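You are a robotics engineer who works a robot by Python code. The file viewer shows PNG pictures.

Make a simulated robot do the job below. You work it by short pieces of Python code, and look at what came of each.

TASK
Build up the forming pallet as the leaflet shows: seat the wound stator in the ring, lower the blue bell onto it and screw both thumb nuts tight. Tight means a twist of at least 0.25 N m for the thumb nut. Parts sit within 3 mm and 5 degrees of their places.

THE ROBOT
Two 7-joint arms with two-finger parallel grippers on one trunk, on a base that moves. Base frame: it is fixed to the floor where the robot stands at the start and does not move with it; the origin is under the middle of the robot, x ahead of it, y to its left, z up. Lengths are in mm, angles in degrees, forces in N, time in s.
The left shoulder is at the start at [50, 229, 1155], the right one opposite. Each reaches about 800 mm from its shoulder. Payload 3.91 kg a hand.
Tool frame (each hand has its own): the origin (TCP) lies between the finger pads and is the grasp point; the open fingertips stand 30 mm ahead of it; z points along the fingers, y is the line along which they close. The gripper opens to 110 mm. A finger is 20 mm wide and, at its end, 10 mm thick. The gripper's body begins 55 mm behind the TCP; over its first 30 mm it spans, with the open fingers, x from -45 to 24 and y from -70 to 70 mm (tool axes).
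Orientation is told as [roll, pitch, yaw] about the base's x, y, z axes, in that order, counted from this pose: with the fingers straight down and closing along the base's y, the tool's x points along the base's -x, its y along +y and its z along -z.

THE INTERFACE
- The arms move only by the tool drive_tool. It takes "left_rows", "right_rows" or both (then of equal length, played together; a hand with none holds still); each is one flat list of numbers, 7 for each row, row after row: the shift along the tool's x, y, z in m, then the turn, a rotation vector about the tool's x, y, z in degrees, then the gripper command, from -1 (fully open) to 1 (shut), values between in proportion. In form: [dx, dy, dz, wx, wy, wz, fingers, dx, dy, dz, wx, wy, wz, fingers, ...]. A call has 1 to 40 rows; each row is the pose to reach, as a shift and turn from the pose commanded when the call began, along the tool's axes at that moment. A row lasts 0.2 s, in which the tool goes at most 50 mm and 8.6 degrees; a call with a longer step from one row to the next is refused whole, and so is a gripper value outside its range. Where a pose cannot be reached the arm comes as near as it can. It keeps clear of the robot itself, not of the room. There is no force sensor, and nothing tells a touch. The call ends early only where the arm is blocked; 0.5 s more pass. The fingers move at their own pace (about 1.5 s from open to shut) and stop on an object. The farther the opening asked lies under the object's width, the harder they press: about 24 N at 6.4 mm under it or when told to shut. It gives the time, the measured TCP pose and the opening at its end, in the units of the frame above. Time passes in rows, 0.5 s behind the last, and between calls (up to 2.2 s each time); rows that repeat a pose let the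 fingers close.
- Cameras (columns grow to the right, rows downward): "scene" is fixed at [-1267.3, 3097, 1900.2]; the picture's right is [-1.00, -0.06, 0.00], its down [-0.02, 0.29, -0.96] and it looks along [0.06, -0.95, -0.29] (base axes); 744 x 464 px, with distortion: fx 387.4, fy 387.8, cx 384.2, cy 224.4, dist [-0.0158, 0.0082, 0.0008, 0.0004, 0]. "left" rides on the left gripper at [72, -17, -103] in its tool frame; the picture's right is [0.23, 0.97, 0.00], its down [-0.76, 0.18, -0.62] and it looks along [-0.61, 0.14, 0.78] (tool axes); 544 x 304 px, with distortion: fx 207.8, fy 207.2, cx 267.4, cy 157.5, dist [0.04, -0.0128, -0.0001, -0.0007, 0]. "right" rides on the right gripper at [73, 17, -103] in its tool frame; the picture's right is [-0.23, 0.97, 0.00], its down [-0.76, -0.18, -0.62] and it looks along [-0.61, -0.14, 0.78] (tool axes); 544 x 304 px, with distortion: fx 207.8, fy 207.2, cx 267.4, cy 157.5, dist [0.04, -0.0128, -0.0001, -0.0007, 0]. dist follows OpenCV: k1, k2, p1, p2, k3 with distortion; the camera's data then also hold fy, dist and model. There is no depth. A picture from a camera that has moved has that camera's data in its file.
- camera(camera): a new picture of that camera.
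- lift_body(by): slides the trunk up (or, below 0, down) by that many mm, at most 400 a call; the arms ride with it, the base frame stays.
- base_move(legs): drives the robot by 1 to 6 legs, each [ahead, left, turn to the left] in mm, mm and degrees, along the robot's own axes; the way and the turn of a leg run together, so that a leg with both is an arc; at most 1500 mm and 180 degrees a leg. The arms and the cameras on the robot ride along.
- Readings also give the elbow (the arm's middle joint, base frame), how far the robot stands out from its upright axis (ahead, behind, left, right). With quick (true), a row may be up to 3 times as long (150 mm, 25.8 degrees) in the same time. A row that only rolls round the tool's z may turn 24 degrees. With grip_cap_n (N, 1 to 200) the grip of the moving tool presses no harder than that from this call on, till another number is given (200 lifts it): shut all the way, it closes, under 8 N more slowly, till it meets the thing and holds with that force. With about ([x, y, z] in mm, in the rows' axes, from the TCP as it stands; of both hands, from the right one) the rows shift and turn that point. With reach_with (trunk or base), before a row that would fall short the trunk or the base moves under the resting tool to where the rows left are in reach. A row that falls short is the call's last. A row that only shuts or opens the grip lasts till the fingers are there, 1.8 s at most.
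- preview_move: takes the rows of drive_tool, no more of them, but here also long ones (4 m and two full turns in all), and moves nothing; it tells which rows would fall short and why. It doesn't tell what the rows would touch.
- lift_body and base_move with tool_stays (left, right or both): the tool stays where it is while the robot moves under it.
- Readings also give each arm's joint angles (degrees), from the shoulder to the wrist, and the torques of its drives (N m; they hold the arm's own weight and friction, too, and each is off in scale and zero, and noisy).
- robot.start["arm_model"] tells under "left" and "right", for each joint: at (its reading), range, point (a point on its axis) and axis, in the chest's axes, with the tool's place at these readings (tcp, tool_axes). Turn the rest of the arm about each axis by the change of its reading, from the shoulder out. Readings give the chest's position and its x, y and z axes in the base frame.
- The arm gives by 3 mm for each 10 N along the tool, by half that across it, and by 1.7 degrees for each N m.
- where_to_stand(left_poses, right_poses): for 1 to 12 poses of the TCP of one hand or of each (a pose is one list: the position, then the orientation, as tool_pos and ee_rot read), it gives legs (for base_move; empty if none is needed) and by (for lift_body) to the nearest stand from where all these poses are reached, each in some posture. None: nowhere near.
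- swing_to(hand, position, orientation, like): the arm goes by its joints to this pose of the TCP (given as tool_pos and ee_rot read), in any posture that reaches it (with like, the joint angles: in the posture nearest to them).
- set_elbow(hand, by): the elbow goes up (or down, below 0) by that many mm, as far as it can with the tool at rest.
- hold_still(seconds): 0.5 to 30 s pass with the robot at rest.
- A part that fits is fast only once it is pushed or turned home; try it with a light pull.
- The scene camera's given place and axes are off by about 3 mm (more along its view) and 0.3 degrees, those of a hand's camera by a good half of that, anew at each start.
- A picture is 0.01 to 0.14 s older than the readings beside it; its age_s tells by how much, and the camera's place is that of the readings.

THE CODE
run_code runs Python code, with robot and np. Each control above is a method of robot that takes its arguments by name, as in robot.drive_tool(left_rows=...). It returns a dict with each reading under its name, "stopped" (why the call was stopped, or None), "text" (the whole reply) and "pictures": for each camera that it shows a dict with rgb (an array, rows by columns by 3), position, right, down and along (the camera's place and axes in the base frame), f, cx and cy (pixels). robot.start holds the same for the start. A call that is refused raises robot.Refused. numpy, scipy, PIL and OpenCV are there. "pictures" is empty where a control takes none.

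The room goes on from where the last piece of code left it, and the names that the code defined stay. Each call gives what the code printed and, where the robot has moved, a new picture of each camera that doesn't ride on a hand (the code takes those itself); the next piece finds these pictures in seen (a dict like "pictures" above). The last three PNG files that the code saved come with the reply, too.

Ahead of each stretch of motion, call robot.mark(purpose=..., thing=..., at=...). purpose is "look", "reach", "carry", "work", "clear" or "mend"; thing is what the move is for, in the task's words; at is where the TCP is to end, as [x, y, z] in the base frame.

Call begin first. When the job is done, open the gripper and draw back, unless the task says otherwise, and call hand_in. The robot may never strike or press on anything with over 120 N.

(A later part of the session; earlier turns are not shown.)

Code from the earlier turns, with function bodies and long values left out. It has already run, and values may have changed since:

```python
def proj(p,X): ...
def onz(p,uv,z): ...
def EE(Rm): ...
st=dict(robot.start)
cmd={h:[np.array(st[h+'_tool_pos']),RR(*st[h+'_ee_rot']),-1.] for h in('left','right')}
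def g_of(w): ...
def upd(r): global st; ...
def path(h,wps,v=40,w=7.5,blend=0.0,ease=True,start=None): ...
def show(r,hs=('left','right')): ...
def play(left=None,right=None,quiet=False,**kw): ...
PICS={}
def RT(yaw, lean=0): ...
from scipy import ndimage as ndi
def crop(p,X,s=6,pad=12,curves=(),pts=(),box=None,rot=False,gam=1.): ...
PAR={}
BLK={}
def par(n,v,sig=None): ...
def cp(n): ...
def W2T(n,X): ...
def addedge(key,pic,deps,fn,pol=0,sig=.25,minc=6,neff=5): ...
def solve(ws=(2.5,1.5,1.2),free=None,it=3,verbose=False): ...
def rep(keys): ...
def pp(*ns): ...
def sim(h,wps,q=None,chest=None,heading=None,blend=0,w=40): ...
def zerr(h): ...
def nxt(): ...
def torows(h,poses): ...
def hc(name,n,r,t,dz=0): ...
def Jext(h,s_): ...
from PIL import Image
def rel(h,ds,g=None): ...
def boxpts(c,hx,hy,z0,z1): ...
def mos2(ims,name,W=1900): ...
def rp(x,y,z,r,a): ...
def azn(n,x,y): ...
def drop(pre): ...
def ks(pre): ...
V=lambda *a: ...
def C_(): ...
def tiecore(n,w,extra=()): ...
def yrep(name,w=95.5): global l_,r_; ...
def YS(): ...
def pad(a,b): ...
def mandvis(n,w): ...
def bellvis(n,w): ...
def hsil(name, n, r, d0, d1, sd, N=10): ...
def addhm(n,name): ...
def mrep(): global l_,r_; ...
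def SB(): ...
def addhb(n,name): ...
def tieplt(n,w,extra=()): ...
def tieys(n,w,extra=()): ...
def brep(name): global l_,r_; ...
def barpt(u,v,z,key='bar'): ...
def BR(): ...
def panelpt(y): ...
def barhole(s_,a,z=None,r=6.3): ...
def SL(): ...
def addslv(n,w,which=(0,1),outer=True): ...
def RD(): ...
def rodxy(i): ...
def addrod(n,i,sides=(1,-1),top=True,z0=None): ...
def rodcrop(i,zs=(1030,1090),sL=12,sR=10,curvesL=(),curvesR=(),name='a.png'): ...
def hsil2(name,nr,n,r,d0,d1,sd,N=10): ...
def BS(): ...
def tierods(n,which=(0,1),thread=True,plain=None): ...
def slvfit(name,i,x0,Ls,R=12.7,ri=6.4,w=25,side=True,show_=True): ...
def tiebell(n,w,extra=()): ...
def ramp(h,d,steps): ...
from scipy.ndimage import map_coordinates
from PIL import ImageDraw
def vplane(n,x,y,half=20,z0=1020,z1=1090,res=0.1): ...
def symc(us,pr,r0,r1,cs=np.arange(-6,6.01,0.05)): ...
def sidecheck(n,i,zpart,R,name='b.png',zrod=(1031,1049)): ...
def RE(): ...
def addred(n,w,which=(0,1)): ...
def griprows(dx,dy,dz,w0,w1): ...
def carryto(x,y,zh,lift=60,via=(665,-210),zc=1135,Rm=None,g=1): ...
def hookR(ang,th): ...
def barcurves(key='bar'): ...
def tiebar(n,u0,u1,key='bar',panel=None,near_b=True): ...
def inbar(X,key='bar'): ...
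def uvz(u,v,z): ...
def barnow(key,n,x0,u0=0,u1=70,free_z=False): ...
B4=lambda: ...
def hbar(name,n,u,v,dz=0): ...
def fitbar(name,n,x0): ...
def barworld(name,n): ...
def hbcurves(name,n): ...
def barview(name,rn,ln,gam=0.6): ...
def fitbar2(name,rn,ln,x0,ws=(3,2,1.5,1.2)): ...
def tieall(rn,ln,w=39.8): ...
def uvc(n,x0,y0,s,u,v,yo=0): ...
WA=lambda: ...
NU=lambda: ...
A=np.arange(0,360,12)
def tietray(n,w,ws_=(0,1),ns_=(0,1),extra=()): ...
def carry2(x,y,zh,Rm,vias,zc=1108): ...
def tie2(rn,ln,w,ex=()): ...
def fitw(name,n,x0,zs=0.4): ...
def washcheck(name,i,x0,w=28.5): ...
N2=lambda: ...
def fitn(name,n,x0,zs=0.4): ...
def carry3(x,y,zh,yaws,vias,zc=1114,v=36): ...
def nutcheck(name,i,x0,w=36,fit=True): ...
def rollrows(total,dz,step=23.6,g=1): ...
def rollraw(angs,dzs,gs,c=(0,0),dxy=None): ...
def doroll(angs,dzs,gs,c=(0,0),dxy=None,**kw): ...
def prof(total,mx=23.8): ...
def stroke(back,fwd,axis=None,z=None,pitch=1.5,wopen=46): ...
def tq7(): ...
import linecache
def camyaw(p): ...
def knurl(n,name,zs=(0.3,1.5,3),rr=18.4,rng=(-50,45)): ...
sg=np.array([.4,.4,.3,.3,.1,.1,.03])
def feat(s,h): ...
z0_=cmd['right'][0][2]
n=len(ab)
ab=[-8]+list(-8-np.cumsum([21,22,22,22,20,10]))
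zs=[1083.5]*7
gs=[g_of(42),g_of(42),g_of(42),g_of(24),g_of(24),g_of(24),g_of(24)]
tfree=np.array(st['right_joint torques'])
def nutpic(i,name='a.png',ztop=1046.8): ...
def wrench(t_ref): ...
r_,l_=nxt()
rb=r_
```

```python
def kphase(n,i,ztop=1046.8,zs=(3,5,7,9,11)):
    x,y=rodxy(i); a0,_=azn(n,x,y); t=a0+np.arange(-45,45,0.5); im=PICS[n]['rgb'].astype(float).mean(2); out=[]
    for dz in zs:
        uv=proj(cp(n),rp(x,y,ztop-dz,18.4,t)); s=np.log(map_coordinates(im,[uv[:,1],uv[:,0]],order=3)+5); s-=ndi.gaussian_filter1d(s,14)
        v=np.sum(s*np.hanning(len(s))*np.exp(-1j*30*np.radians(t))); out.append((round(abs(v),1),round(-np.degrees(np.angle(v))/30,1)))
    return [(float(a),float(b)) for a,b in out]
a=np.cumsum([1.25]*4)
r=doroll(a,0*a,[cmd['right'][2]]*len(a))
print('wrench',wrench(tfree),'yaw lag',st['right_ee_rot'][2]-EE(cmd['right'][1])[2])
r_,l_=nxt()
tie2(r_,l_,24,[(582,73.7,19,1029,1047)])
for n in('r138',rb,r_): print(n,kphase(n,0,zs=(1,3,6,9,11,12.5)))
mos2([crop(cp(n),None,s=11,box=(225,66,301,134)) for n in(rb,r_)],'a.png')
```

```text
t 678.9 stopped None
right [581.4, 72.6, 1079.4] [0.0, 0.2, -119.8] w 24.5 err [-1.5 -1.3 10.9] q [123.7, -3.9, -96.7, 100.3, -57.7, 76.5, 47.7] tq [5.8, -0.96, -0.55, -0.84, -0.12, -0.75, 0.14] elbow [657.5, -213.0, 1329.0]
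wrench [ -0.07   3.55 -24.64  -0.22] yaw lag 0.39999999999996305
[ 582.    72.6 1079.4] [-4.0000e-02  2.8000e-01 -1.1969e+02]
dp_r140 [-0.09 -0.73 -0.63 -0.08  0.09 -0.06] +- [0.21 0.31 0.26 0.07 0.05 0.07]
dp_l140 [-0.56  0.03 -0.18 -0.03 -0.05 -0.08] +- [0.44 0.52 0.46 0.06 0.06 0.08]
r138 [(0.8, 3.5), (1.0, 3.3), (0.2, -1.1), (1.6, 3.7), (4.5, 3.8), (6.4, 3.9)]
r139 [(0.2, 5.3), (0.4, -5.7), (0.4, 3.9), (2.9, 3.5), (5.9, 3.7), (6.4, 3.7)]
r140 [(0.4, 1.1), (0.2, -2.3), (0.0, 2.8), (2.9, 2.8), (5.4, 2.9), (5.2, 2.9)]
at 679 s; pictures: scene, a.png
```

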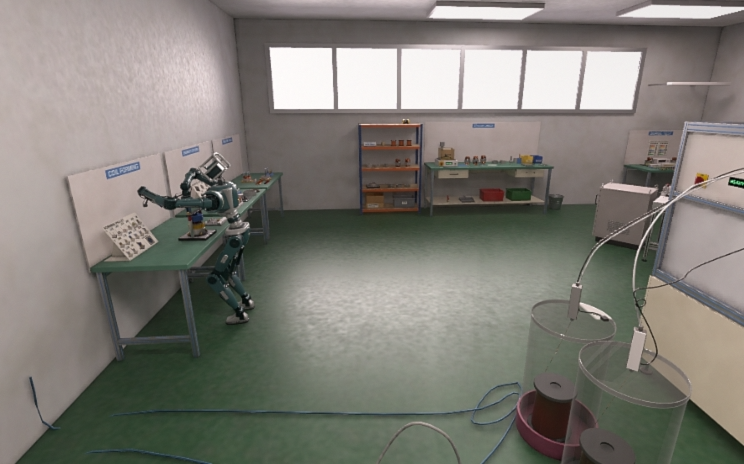

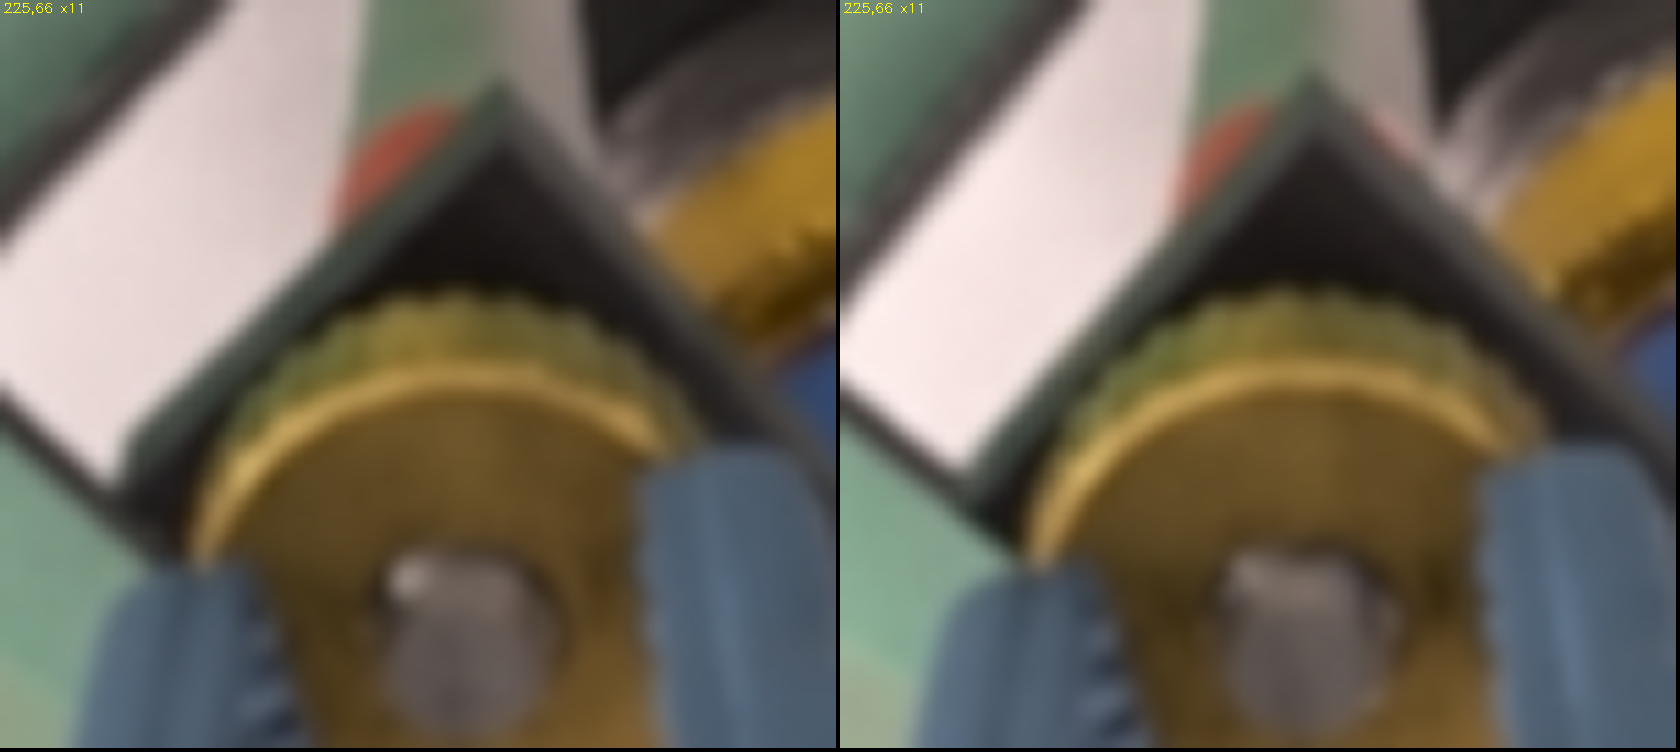

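```python
g_=cmd['right'][2]
a=[0,0,0]+list(np.cumsum([1.5,1.5,1.5,1.5,1.2,0.8])); dz=[2.5,5,7]+[7]*6
r=doroll(a,dz,[g_]*len(a))
print('wrench',wrench(tfree),'zerr',zerr('right'),'yaw lag',st['right_ee_rot'][2]-EE(cmd['right'][1])[2])
rb=r_; r_,l_=nxt()
tie2(r_,l_,24,[(582,73.7,19,1029,1047)])
for n in(rb,r_): print(n,kphase(n,0,zs=(9,11,12.5)))
nutpic(0)
```

```text
t 680.9 stopped None
right [581.5, 72.3, 1079.4] [0.2, 0.3, -127.0] w 24.0 err [-1.4 -1.6 17.9] q [124.7, -4.1, -97.5, 100.2, -56.7, 75.7, 54.3] tq [1.68, -3.83, -3.73, 2.25, -0.15, -1.13, 0.17] elbow [656.5, -212.2, 1333.2]
wrench [ -0.83   5.23 -40.33  -0.25] zerr 17.90000000000009 yaw lag 1.1999999999999602
[ 582.1   72.5 1079.2] [ 9.0000e-02  2.8000e-01 -1.2698e+02]
dp_r141 [-0.07 -1.33 -0.18  0.03  0.1   0.19] +- [0.24 0.34 0.29 0.07 0.05 0.07]
dp_l141 [-0.28  0.15  0.02 -0.08 -0.02 -0.03] +- [0.45 0.52 0.46 0.06 0.06 0.08]
r140 [(2.9, 2.8), (5.4, 2.9), (5.2, 2.9)]
r141 [(3.5, 2.6), (7.4, 2.8), (7.3, 2.8)]
at 681 s; pictures: scene, a.png
```

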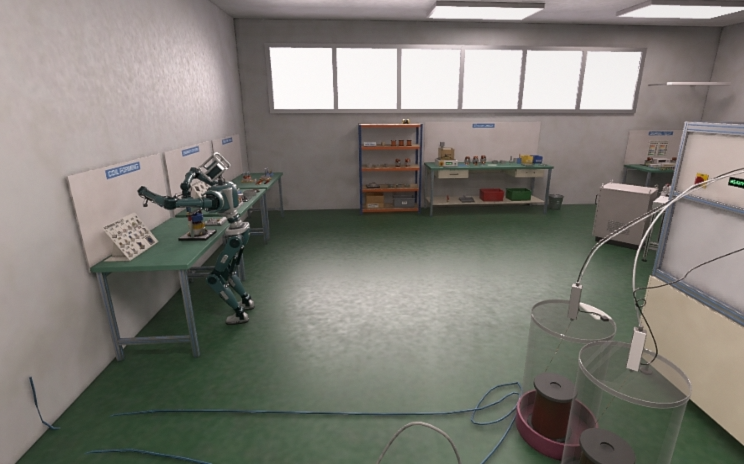

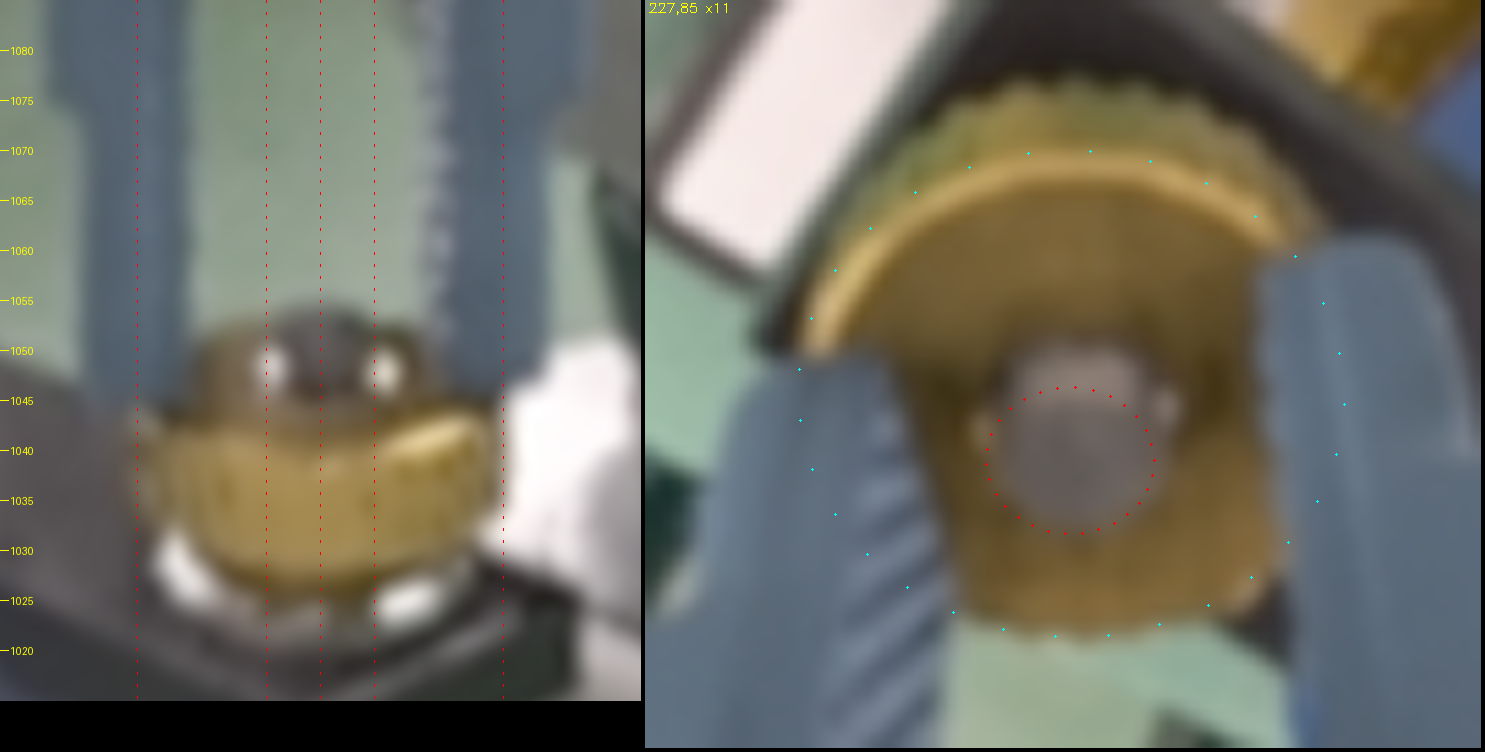

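```python
r=robot.hold_still(seconds=0.5); upd(r); show(r,['right'])
print('wrench',wrench(tfree),'zerr',zerr('right'),'yaw lag',st['right_ee_rot'][2]-EE(cmd['right'][1])[2])
rb=r_; r_,l_=nxt()
tie2(r_,l_,24,[(582,73.7,19,1029,1047)])
for n in(rb,r_): print(n,kphase(n,0,zs=(9,11,12.5)))
print(Jext('right',st).round(3), (np.array(st['right_joint torques'])-tfree).round(2))
```

```text
t 681.4 stopped None
right [581.5, 72.2, 1079.4] [-0.1, 0.3, -127.2] w 23.9 err [-1.4 -1.7 17.9] q [124.8, -4.0, -97.6, 100.3, -56.8, 75.6, 54.6] tq [1.38, -3.73, -3.62, 1.97, 0.0, -1.21, 0.26] elbow [656.5, -212.2, 1333.2]
wrench [ -1.24   5.56 -40.13  -0.34] zerr 17.90000000000009 yaw lag 0.9999999999999574
[ 581.3   72.4 1079.2] [-1.2000e-01  3.3000e-01 -1.2724e+02]
dp_r142 [ 1.4  -1.33 -0.1  -0.01  0.07  0.19] +- [0.24 0.34 0.29 0.07 0.05 0.07]
dp_l142 [-0.26  0.16  0.08 -0.08 -0.03 -0.02] +- [0.44 0.52 0.46 0.06 0.06 0.08]
r141 [(3.5, 2.6), (7.4, 2.8), (7.3, 2.8)]
r142 [(4.4, 3.1), (7.2, 3.0), (5.9, 2.8)]
[[ 0.079  0.013  0.233  0.168 -0.986 -0.001]
 [ 0.295 -0.098  0.191  0.564  0.097 -0.82 ]
 [-0.227  0.162  0.258  0.795  0.205  0.571]
 [-0.239 -0.206 -0.166 -0.588  0.033  0.808]
 [-0.176 -0.055 -0.001 -0.287  0.926 -0.246]
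 [ 0.057 -0.181 -0.    -0.955 -0.297 -0.006]
 [-0.    -0.    -0.     0.005  0.004 -1.   ]] [-11.07  -6.87  -8.64   6.25  -0.08  -1.1    0.32]
at 681 s; pictures: scene
```

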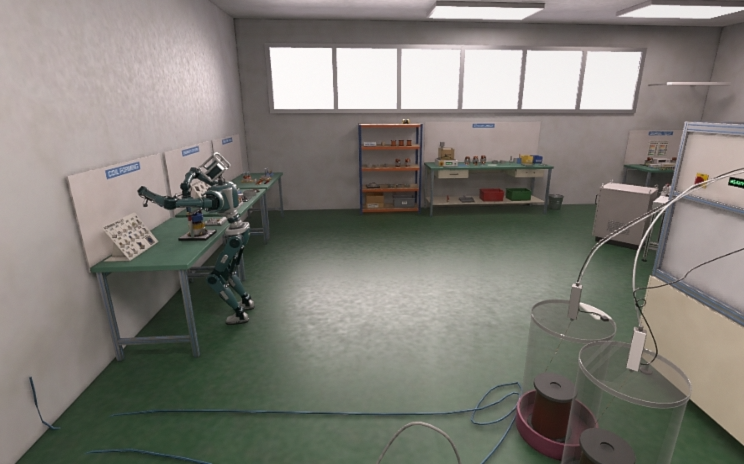

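```python
a=[0,0]+list(np.cumsum([1.5,1.5,1.5,1.2,0.8,0.4])); dz=[2.5,5]+[5]*6
r=doroll(a,dz,[g_]*len(a))
print('wrench',wrench(tfree),'zerr',zerr('right'),'yaw lag',st['right_ee_rot'][2]-EE(cmd['right'][1])[2])
rb=r_; r_,l_=nxt()
tie2(r_,l_,24,[(582,73.7,19,1029,1047)])
for n in(rb,r_): print(n,kphase(n,0,zs=(9,11,12.5)))
nutpic(0)
```

```text
t 683.1 stopped None
right [582.5, 73.2, 1080.2] [0.0, 0.4, -133.7] w 24.8 err [-0.4 -0.7 23.7] q [125.7, -4.2, -98.3, 100.4, -56.0, 74.7, 60.7] tq [-1.91, -4.85, -6.51, 4.59, 0.02, -1.55, 0.31] elbow [650.8, -210.7, 1335.2]
wrench [ -1.32   6.69 -52.61  -0.39] zerr 23.700000000000045 yaw lag 1.3999999999999773
[ 582.1   73.5 1079.3] [-5.0000e-02  4.9000e-01 -1.3368e+02]
dp_r143 [ 0.5  -2.19  0.59 -0.13  0.19  0.12] +- [0.24 0.34 0.28 0.07 0.05 0.08]
dp_l143 [-0.13  0.15  0.   -0.09 -0.03 -0.09] +- [0.44 0.52 0.46 0.06 0.06 0.08]
r142 [(4.4, 3.1), (7.2, 3.0), (5.9, 2.8)]
r143 [(1.7, 3.2), (5.0, 3.3), (6.4, 3.3)]
at 683 s; pictures: scene, a.png
```

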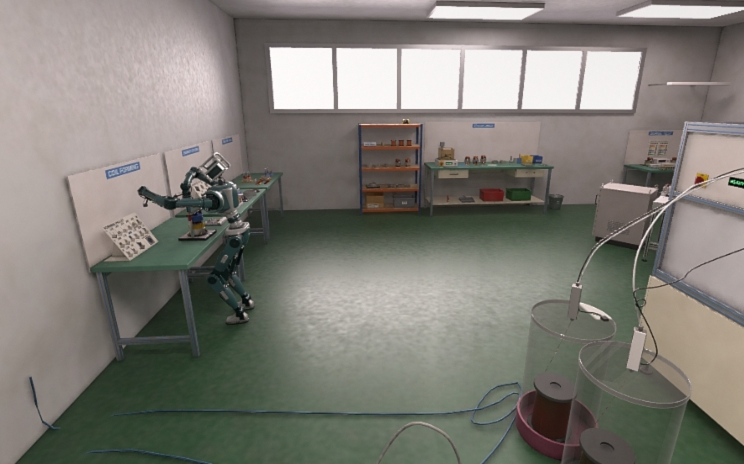

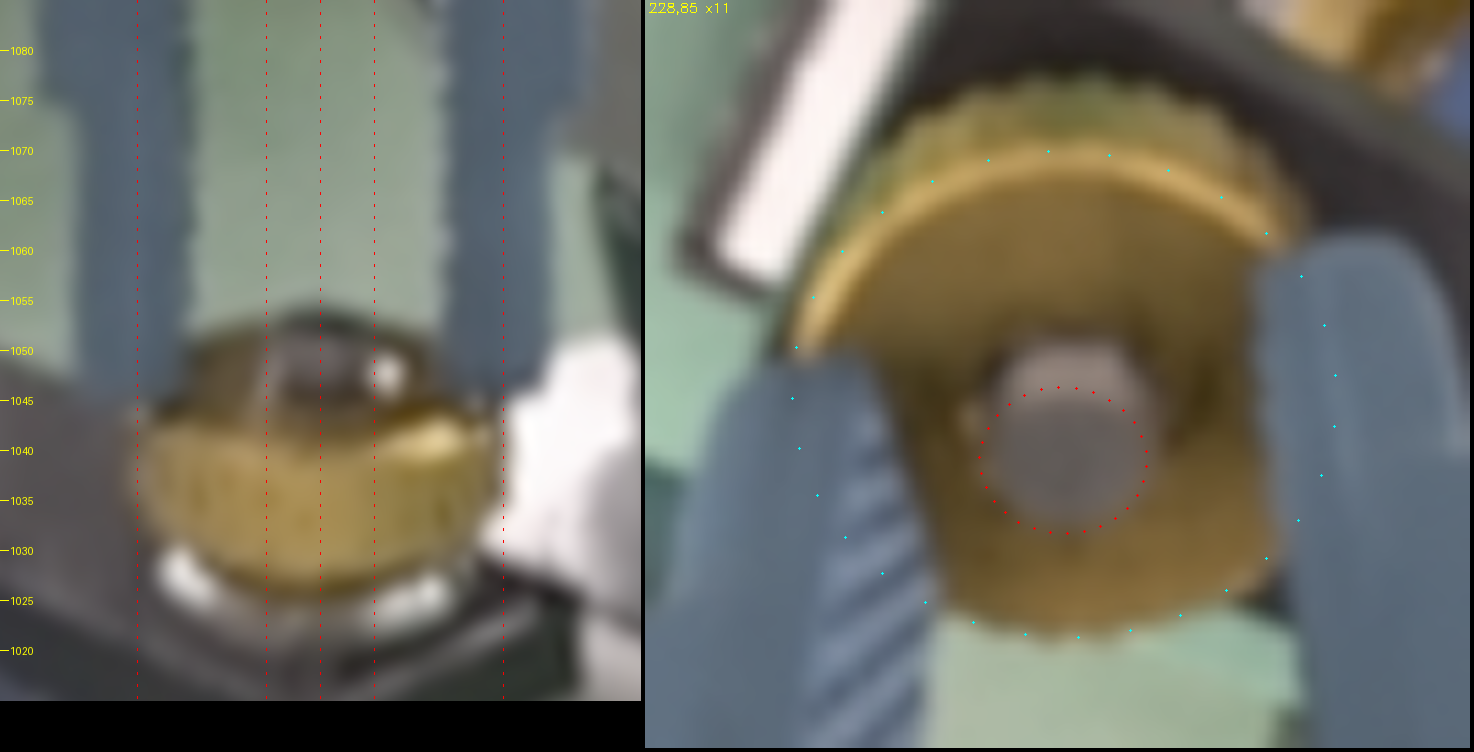

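```python
n='r120'
pts=[onz(cp(n),np.array(u,float),824) for u in [(141+0/8/0.891,(35)/8/0.891),(141+250/8/0.891,468/8/0.891),(141+500/8/0.891,935/8/0.891)]]
pts=np.array([np.ravel(p) for p in pts]); print(pts.round(1))
d=pts[-1,:2]-pts[0,:2]; d/=np.linalg.norm(d); print('rack dir',np.degrees(np.arctan2(d[1],d[0])),'gap from nut centre',np.cross(np.r_[d,0],np.r_[NU()[:2]-pts[0,:2],0])[2])
p0=cmd['right'][0].copy(); Rc=cmd['right'][1]
for yw in(8,-172):
    ys=np.interp([0,1,2,3,4],[0,4],[-135,yw])
    rowsA=rel('right',[(0,0,8),(0,0,18),(0,0,30)])
    rowsB=path('right',[(V(p0[0]+3,p0[1]-3,1108),RT(-133),g_of(30)),(V(655,-30,1112),RT(-135+(yw+135)*.2),g_of(48)),(V(690,-250,1065),RT(-135+(yw+135)*.55),g_of(48)),(V(660,-420,965),RT(-135+(yw+135)*.88),g_of(48)),(V(613,-461,900),RT(yw),g_of(48))],v=40,w=8.2,blend=30,start=rowsA[-1],ease=False)
    rowsC=[(V(613,-461,z),RT(yw),g_of(48)) for z in(887,879,876,875)]
    al=rowsA+rowsB+rowsC
    print(yw,len(al),robot.preview_move(right_rows=torows('right',al+[(V(613,-461,846),RT(yw),0)]))['text'])
    q=sim('right',[(x[0],x[1]) for x in al[2::3]]+[(V(613,-461,846),RT(yw))])
```

```text
[[ 585.4 -424.3  824. ]
 [ 591.6 -459.5  824. ]
 [ 599.  -514.7  824. ]]
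rack dir -81.43272667197 gap from nut centre 21.757154646092133
8 25 every row is in reach
[ 613. -461.  846.] [0. 0. 8.] q [  95.  110. -122.  131. -110.   71. -154.] err 0 elbow [ 370. -605. 1139.] hand {'rodL': 3, 'rodR': 31} arm {}
-172 24 every row is in reach
[ 613. -461.  846.] [   0.    0. -172.] q [ 119.  119. -138.  131. -114.   84.   21.] err 0 elbow [ 345. -590. 1078.] hand {'rodL': 3, 'rodR': 43} arm {}
at 683 s; pictures: scene
```

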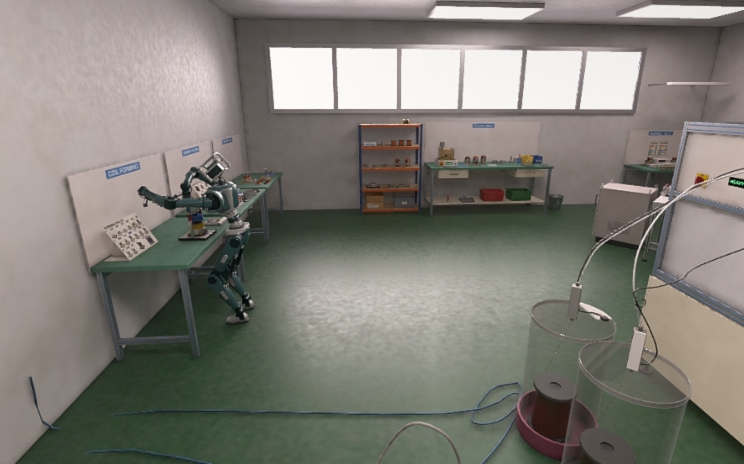

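```python
yw=4; Rn=RT(yw)
robot.mark(purpose='clear',thing='first thumb nut',at=[583,74,1100])
rowsA=rel('right',[(0,0,8),(0,0,22),(0,0,43)])
play(right=rowsA,quiet=True)
rowsB=path('right',[(V(p0[0]+8,p0[1]-10,1112),RT(-131),g_of(30)),(V(655,-30,1112),RT(-135+(yw+135)*.2),g_of(48)),(V(690,-250,1065),RT(-135+(yw+135)*.55),g_of(48)),(V(660,-420,965),RT(-135+(yw+135)*.88),g_of(48)),(V(613,-461,900),RT(yw),g_of(48))],v=40,w=8.2,blend=30,ease=False)
rowsC=[(V(613,-461,z),RT(yw),g_of(48)) for z in(887,879,876,875)]
r=robot.preview_move(right_rows=torows('right',rowsB+rowsC)); print(r['text'],zerr('right'))
if 'every row' in r['text']:
    robot.mark(purpose='reach',thing='second thumb nut',at=[613,-461,846])
    play(right=rowsB+rowsC)
    r_,l_=nxt()
    par('n1',[613,-461.2,828.2],[2,2,0.3]); N1=lambda:PAR['n1']; drop('n1')
    n=r_
    addedge(f'n1o_{n}',n,['n1'],lambda:rp(*N1(),18.2,np.arange(0,360,8)),neff=8)
    addedge(f'n1i_{n}',n,['n1'],lambda:rp(*N1(),6.35,np.arange(0,360,15)),neff=6)
    solve(ws=(4,2,1.2,1.0),free=['n1']); pp('n1'); rep(ks('n1'))
    t=W2T(r_,N1())[0]; print(t)
    mos2([crop(cp(r_),None,s=3,box=(0,0,544,240),curves=[rp(*N1(),18.2,A),rp(*N1(),6.35,A)]),crop(cp(l_),boxpts((590,-25),40,125,970,1070),s=7,pad=4,rot=True,gam=0.7)],'a.png')
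```

```text
every row is in reach -1.400000000000091
t 690.1 stopped None
right [611.5, -461.7, 875.1] [0.2, 0.2, 3.8] w 48.1 err [-1.5 -0.7  0.1] q [96.1, 113.5, -115.3, 133.7, -105.5, 77.6, -151.8] tq [1.26, -0.54, 4.76, 1.63, 0.14, -0.02, -0.11] elbow [353.3, -600.9, 1135.8]
Traceback (most recent call last):
  File "code40", line 6, in both
    snapn('right','r%d'%i); snapn('left','l%d'%i); print(cp('r%d'%i)['tcp'].round(1),EE(cp('r%d'%i)['Rt']).round(2))
                                                         ~~^^^^^^^^^
  File "code17", line 12, in cp
    regpic(n); h=HAND(n); key=(id(PICS[n]),PAR[h].tobytes(),PAR['dp_'+n].tobytes())
    ~~~~~~^^^
  File "code28", line 6, in regpic
    q=corr(p,h,np.zeros(6),np.zeros(6)); s_=p['st']
  File "code14", line 34, in corr
    M=Rc(p); Rt=M.T@CAMR[h]; tcp=p['position']-Rt@CAMP[h]
TypeError: 'numpy.ndarray' object is not callable
at 690 s; pictures: scene
```

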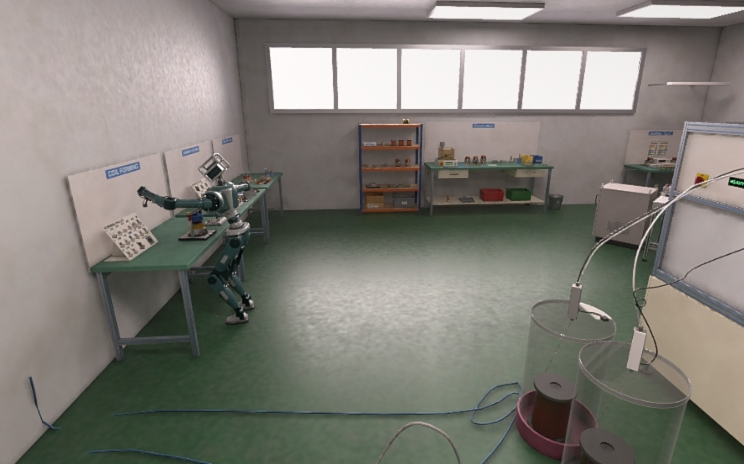

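```python
L=linecache.cache['code2'][2]; i=[k for k,l in enumerate(L) if l.startswith('def Rc(')][0]; j=i+1
while j<len(L) and L[j].startswith(' '): j+=1
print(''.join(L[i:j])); exec(''.join(L[i:j]),globals())
def keys(s): return [k for k in BLK if s in k]
r_,l_=nxt()
par('n1',[613,-461.2,828.2],[2,2,0.3]); N1=lambda:PAR['n1']; drop('n1')
n=r_
addedge(f'n1o_{n}',n,['n1'],lambda:rp(*N1(),18.2,np.arange(0,360,8)),neff=8)
addedge(f'n1i_{n}',n,['n1'],lambda:rp(*N1(),6.35,np.arange(0,360,15)),neff=6)
solve(ws=(4,2,1.2,1.0),free=['n1']); pp('n1'); rep(ks('n1'))
t=W2T(r_,N1())[0]; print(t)
mos2([crop(cp(r_),None,s=3,box=(0,0,544,240),curves=[rp(*N1(),18.2,A),rp(*N1(),6.35,A)]),crop(cp(l_),boxpts((590,-25),40,125,970,1070),s=7,pad=4,rot=True,gam=0.7)],'a.png')
```

```text
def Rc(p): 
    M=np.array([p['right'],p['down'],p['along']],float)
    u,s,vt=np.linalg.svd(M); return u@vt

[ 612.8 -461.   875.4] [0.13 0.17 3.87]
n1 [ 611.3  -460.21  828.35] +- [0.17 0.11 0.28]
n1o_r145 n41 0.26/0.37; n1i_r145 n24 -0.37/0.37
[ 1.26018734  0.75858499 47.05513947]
at 690 s; pictures: a.png
```

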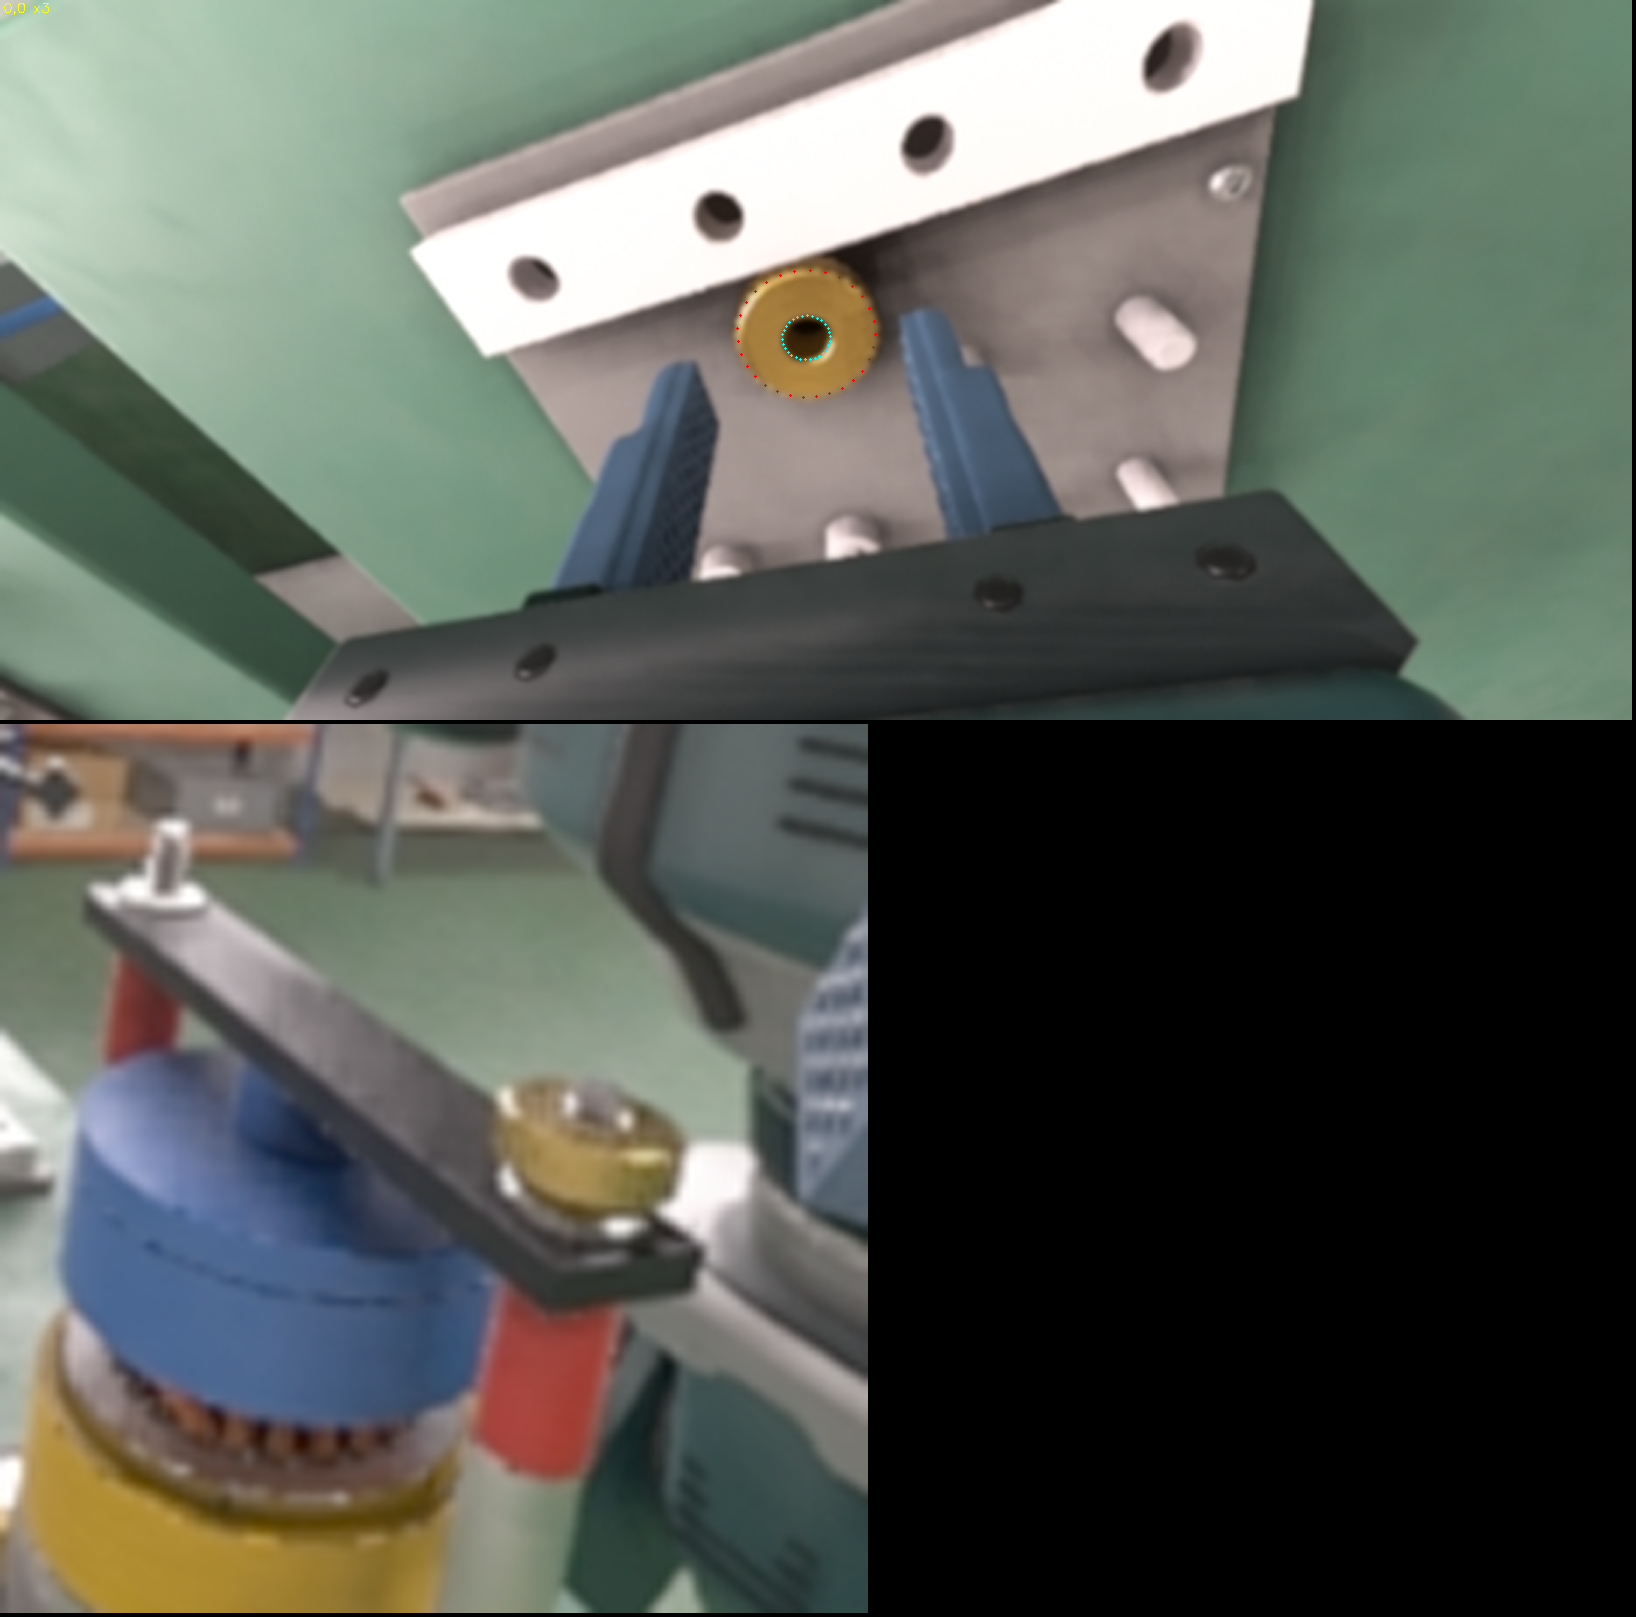

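```python
d=cmd['right'][1]@V(0.5,0.6,0)
play(right=griprows(d[0],d[1],-28.3,47,42)[:7])
r_,l_=nxt()
zt=cp(r_)['tcp'][2]-828.3; print('nut top ahead',zt)
fitn('hm0',r_,[0.5,0,zt,0,0])
mos2([crop(cp(r_),hc('hm0',r_,32,A),s=8,pad=5,curves=[hc('hm0',r_,PAR['nr'][0],A),hc('hm0',r_,PAR['nr'][1],A)])],'b.png')
if 35<st['right_width']<37.5 and abs(PAR['hm0'][0])<3:
    yp=50; Rm=RT(yp); cx=PAR['hm0'][0]-0.9
    tgt=V(599.0,-124.1,0)-Rm@V(cx,0,0); print(tgt)
    pr=cmd['right'][0].copy()
    rows=rel('right',[(0,0,3),(0,0,11),(0,0,28)])
    rows+=path('right',[(pr+V(15,4,62),RT(8),1),(V(675,-350,1000),RT(22),1),(V(655,-210,1108),RT(42),1),(V(tgt[0],tgt[1],1114),Rm,1)],v=38,w=8.2,blend=30,start=rows[-1])
    zh=1053.5+18+PAR['hm0'][2]+1.5
    rows+=[(V(tgt[0],tgt[1],zh+(1114-zh)*a),Rm,1) for a in(0.55,0.22,0.06,0)]
    r=robot.preview_move(right_rows=torows('right',rows)); print(len(rows),r['text'],zh)
    if 'every row' in r['text']:
        robot.mark(purpose='carry',thing='second thumb nut',at=[float(tgt[0]),float(tgt[1]),1073])
        play(right=rows)
        r_,l_=nxt()
        c=nutcheck('hm1',1,PAR['hm0'].copy())
```

```text
t 692.1 stopped None
right [611.6, -459.1, 847.7] [0.2, 0.1, 3.8] w 36.1 err [-0.9  1.3  1. ] q [93.7, 110.9, -120.1, 131.5, -109.2, 71.2, -150.1] tq [0.91, -0.33, 4.51, 1.67, 0.1, -0.06, -0.1] elbow [366.3, -603.0, 1139.9]
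[ 612.4 -460.1  847.4] [0.11 0.12 3.83]
nut top ahead 19.060865974682542
hm0 [ 0.75  0.18 18.84 -0.31 -0.64] +- [0.21 0.1  0.37 0.82 0.49]
nr [18.37  6.38] +- [0.02 0.02]
hm0_b_r146 n15 -0.02/0.11; hm0_a_r146 n15 -0.11/0.20; hm0_h_r146 n23 0.29/0.42
[ 598.90182618 -124.21699901    0.        ]
21 every row is in reach 1091.8422941289055
t 696.8 stopped None
right [598.2, -123.8, 1092.2] [-0.1, -0.3, 49.9] w 36.1 err [-0.7  0.4  0.4] q [119.2, 35.5, -89.1, 132.7, -60.7, 87.0, -123.6] tq [10.31, 0.02, 4.44, -3.78, -0.02, -0.13, -0.08] elbow [667.1, -416.7, 1289.0]
[ 598.5 -123.2 1092.2] [-0.11 -0.24 49.91]
hm1 [ 0.65  0.12 18.85 -0.48 -0.76] +- [0.21 0.1  0.36 0.88 0.5 ]
nr [18.38  6.37] +- [0.02 0.02]
hm1_b_r147 n14 -0.14/0.18; hm1_a_r147 n14 -0.09/0.11; hm1_h_r147 n22 0.18/0.33
dp_r147 [ 0.8  -0.63 -1.1   0.08 -0.    0.09] +- [0.25 0.34 0.28 0.07 0.06 0.07]
dp_l147 [ 0.38  0.38 -0.26  0.1  -0.05 -0.04] +- [0.45 0.53 0.46 0.06 0.06 0.08]
nut top centre [ 599.24 -123.65 1072.32] bottom off model rod [1.04 0.71] tcp [ 599.7 -123.3 1091.2]
e [-0.92  0.4   0.  ]
at 697 s; pictures: scene, b.png, a.png
```

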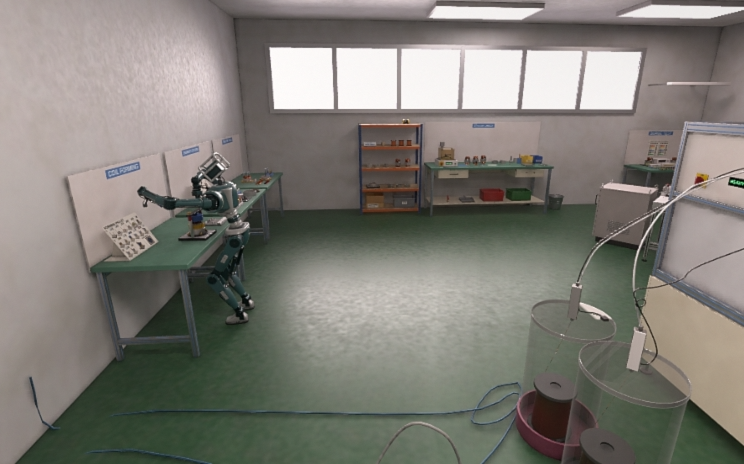

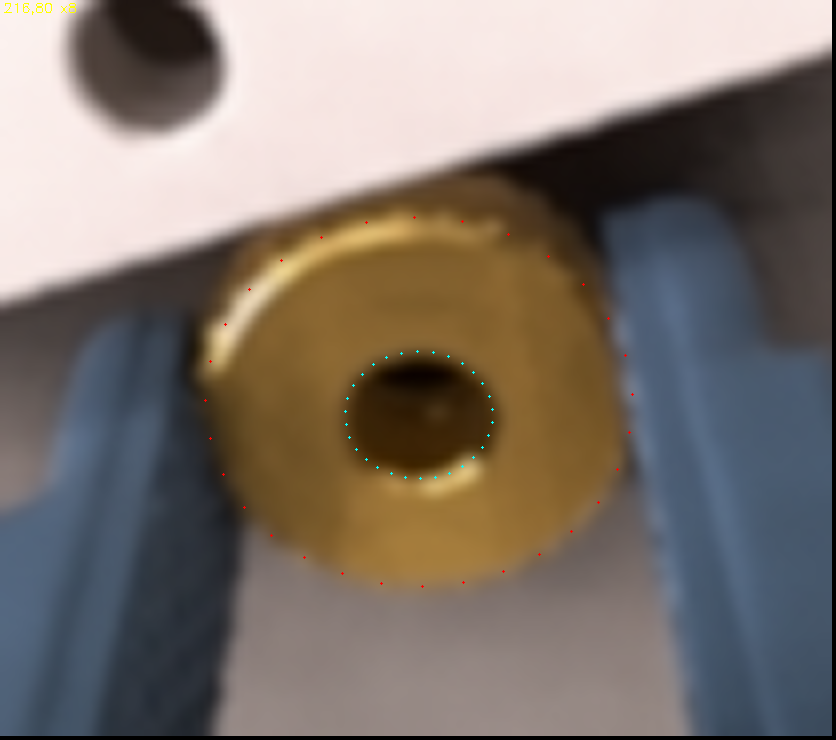

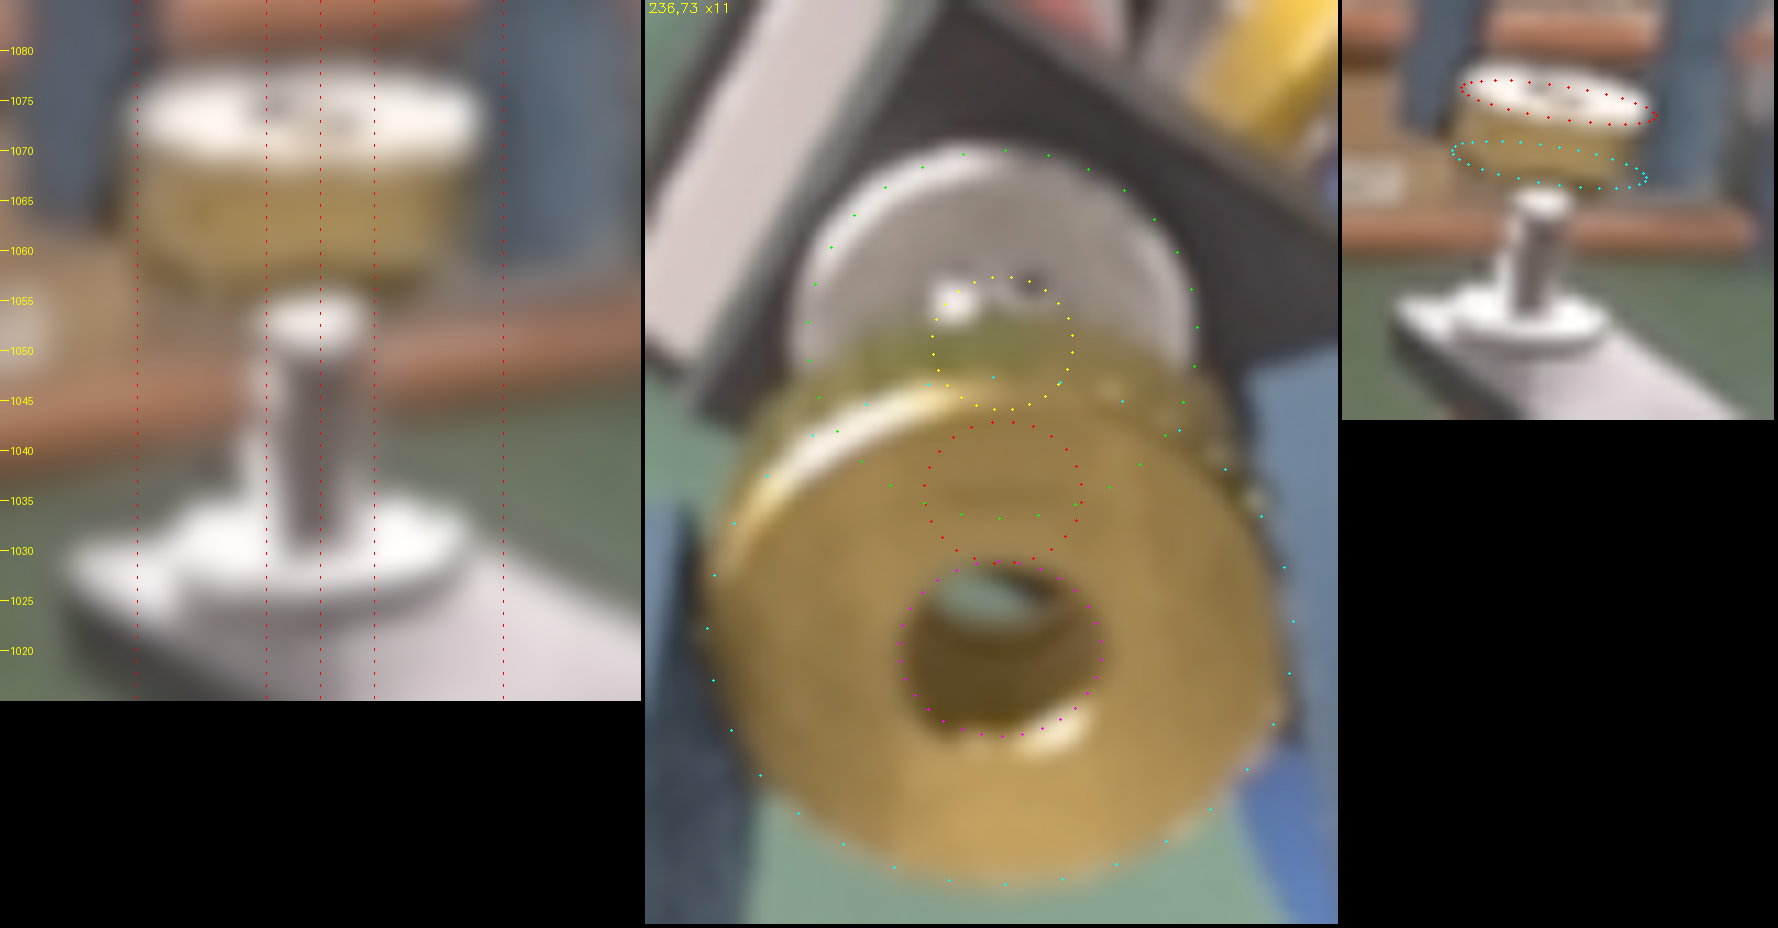

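```python
tfree=np.array(st['right_joint torques'])
play(right=rel('right',[(-0.8,-1.1,-0.2),(-1.1,-1.5,-0.6),(-1.1,-1.5,-1.8),(-1.1,-1.5,-3.3),(-1.1,-1.5,-4.8),(-1.1,-1.5,-6)]))
print(wrench(tfree))
r_,l_=nxt()
c=nutcheck('hm2',1,PAR['hm1'].copy())
```

```text
t 698.2 stopped None
right [596.9, -125.5, 1086.5] [-0.1, -0.4, 49.9] w 36.1 err [-0.9  0.2  0.7] q [118.6, 35.9, -89.4, 133.6, -61.6, 86.4, -123.2] tq [9.59, -0.24, 3.83, -2.62, 0.4, 0.13, -0.12] elbow [662.2, -420.9, 1283.5]
[-1.81 -1.91 -2.36  0.04]
[ 597.7 -125.5 1087.3] [-0.15 -0.38 49.9 ]
hm2 [ 0.63  0.02 18.85 -0.39 -0.72] +- [0.21 0.11 0.36 0.89 0.51]
nr [18.38  6.36] +- [0.02 0.02]
hm2_b_r148 n15 -0.05/0.27; hm2_a_r148 n14 -0.06/0.12; hm2_h_r148 n22 0.22/0.31
dp_r148 [ 0.28  0.7  -1.99  0.19  0.04  0.13] +- [0.25 0.34 0.29 0.07 0.06 0.07]
dp_l148 [ 0.42  0.32 -0.2   0.1  -0.04 -0.03] +- [0.45 0.53 0.46 0.06 0.06 0.08]
nut top centre [ 598.38 -125.19 1067.17] bottom off model rod [ 0.22 -0.81] tcp [ 598.7 -124.8 1086. ]
e [-0.92  0.4   0.  ]
at 698 s; pictures: scene, a.png
```

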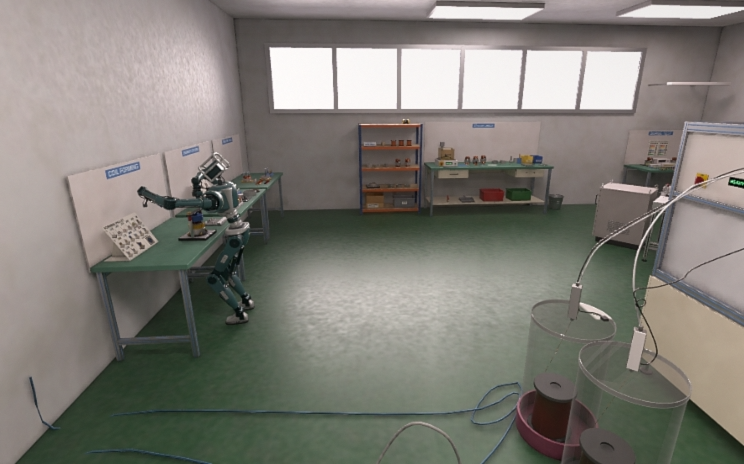

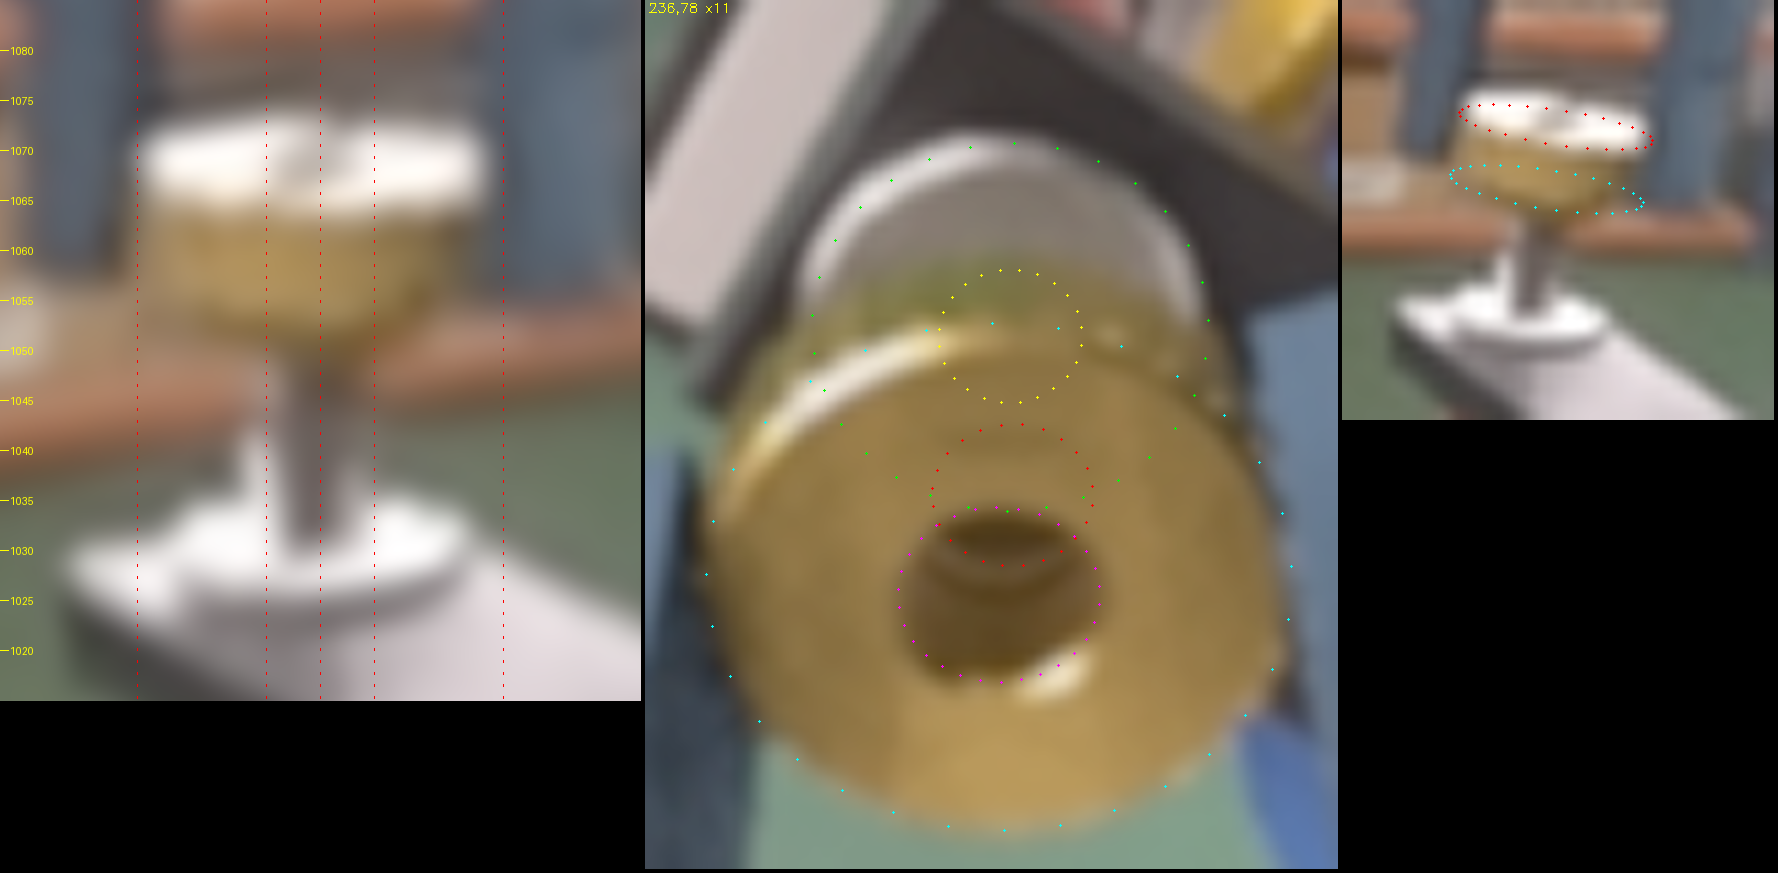

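```python
z=cmd['right'][0][2]
play(right=ramp('right',(0.35,0.3,1071.8-z),[2,3.2,3.2,2.6,1.8,1.2]))
print(wrench(tfree),zerr('right'))
r_,l_=nxt()
c=nutcheck('hm3',1,PAR['hm2'].copy())
```

```text
t 699.5 stopped None
right [597.6, -124.8, 1075.0] [-0.2, -0.3, 49.9] w 35.9 err [-0.6  0.6  3.2] q [117.1, 35.5, -90.7, 134.6, -64.1, 85.4, -122.3] tq [8.87, -0.66, 3.59, -2.23, 0.59, -0.27, -0.11] elbow [671.1, -415.3, 1277.1]
[-3.33 -0.26 -4.59  0.03] 3.2000000000000455
[ 598.1 -125.1 1074.6] [-0.23 -0.25 49.95]
hm3 [ 0.41 -0.24 18.93 -1.31 -0.59] +- [0.22 0.12 0.37 0.9  0.49]
nr [18.38  6.35] +- [0.02 0.02]
hm3_b_r149 n15 0.07/0.16; hm3_a_r149 n13 0.00/0.08; hm3_h_r149 n16 0.14/0.32
dp_r149 [ 1.1   0.5  -1.    0.22  0.03  0.07] +- [0.22 0.32 0.27 0.07 0.05 0.07]
dp_l149 [ 0.34  0.32 -0.25  0.1  -0.05 -0.04] +- [0.45 0.53 0.46 0.06 0.06 0.08]
nut top centre [ 599.73 -125.22 1054.3 ] bottom off model rod [ 1.34 -0.74] tcp [ 599.7 -124.8 1073.2]
e [-0.92  0.4   0.  ]
at 700 s; pictures: scene, a.png
```

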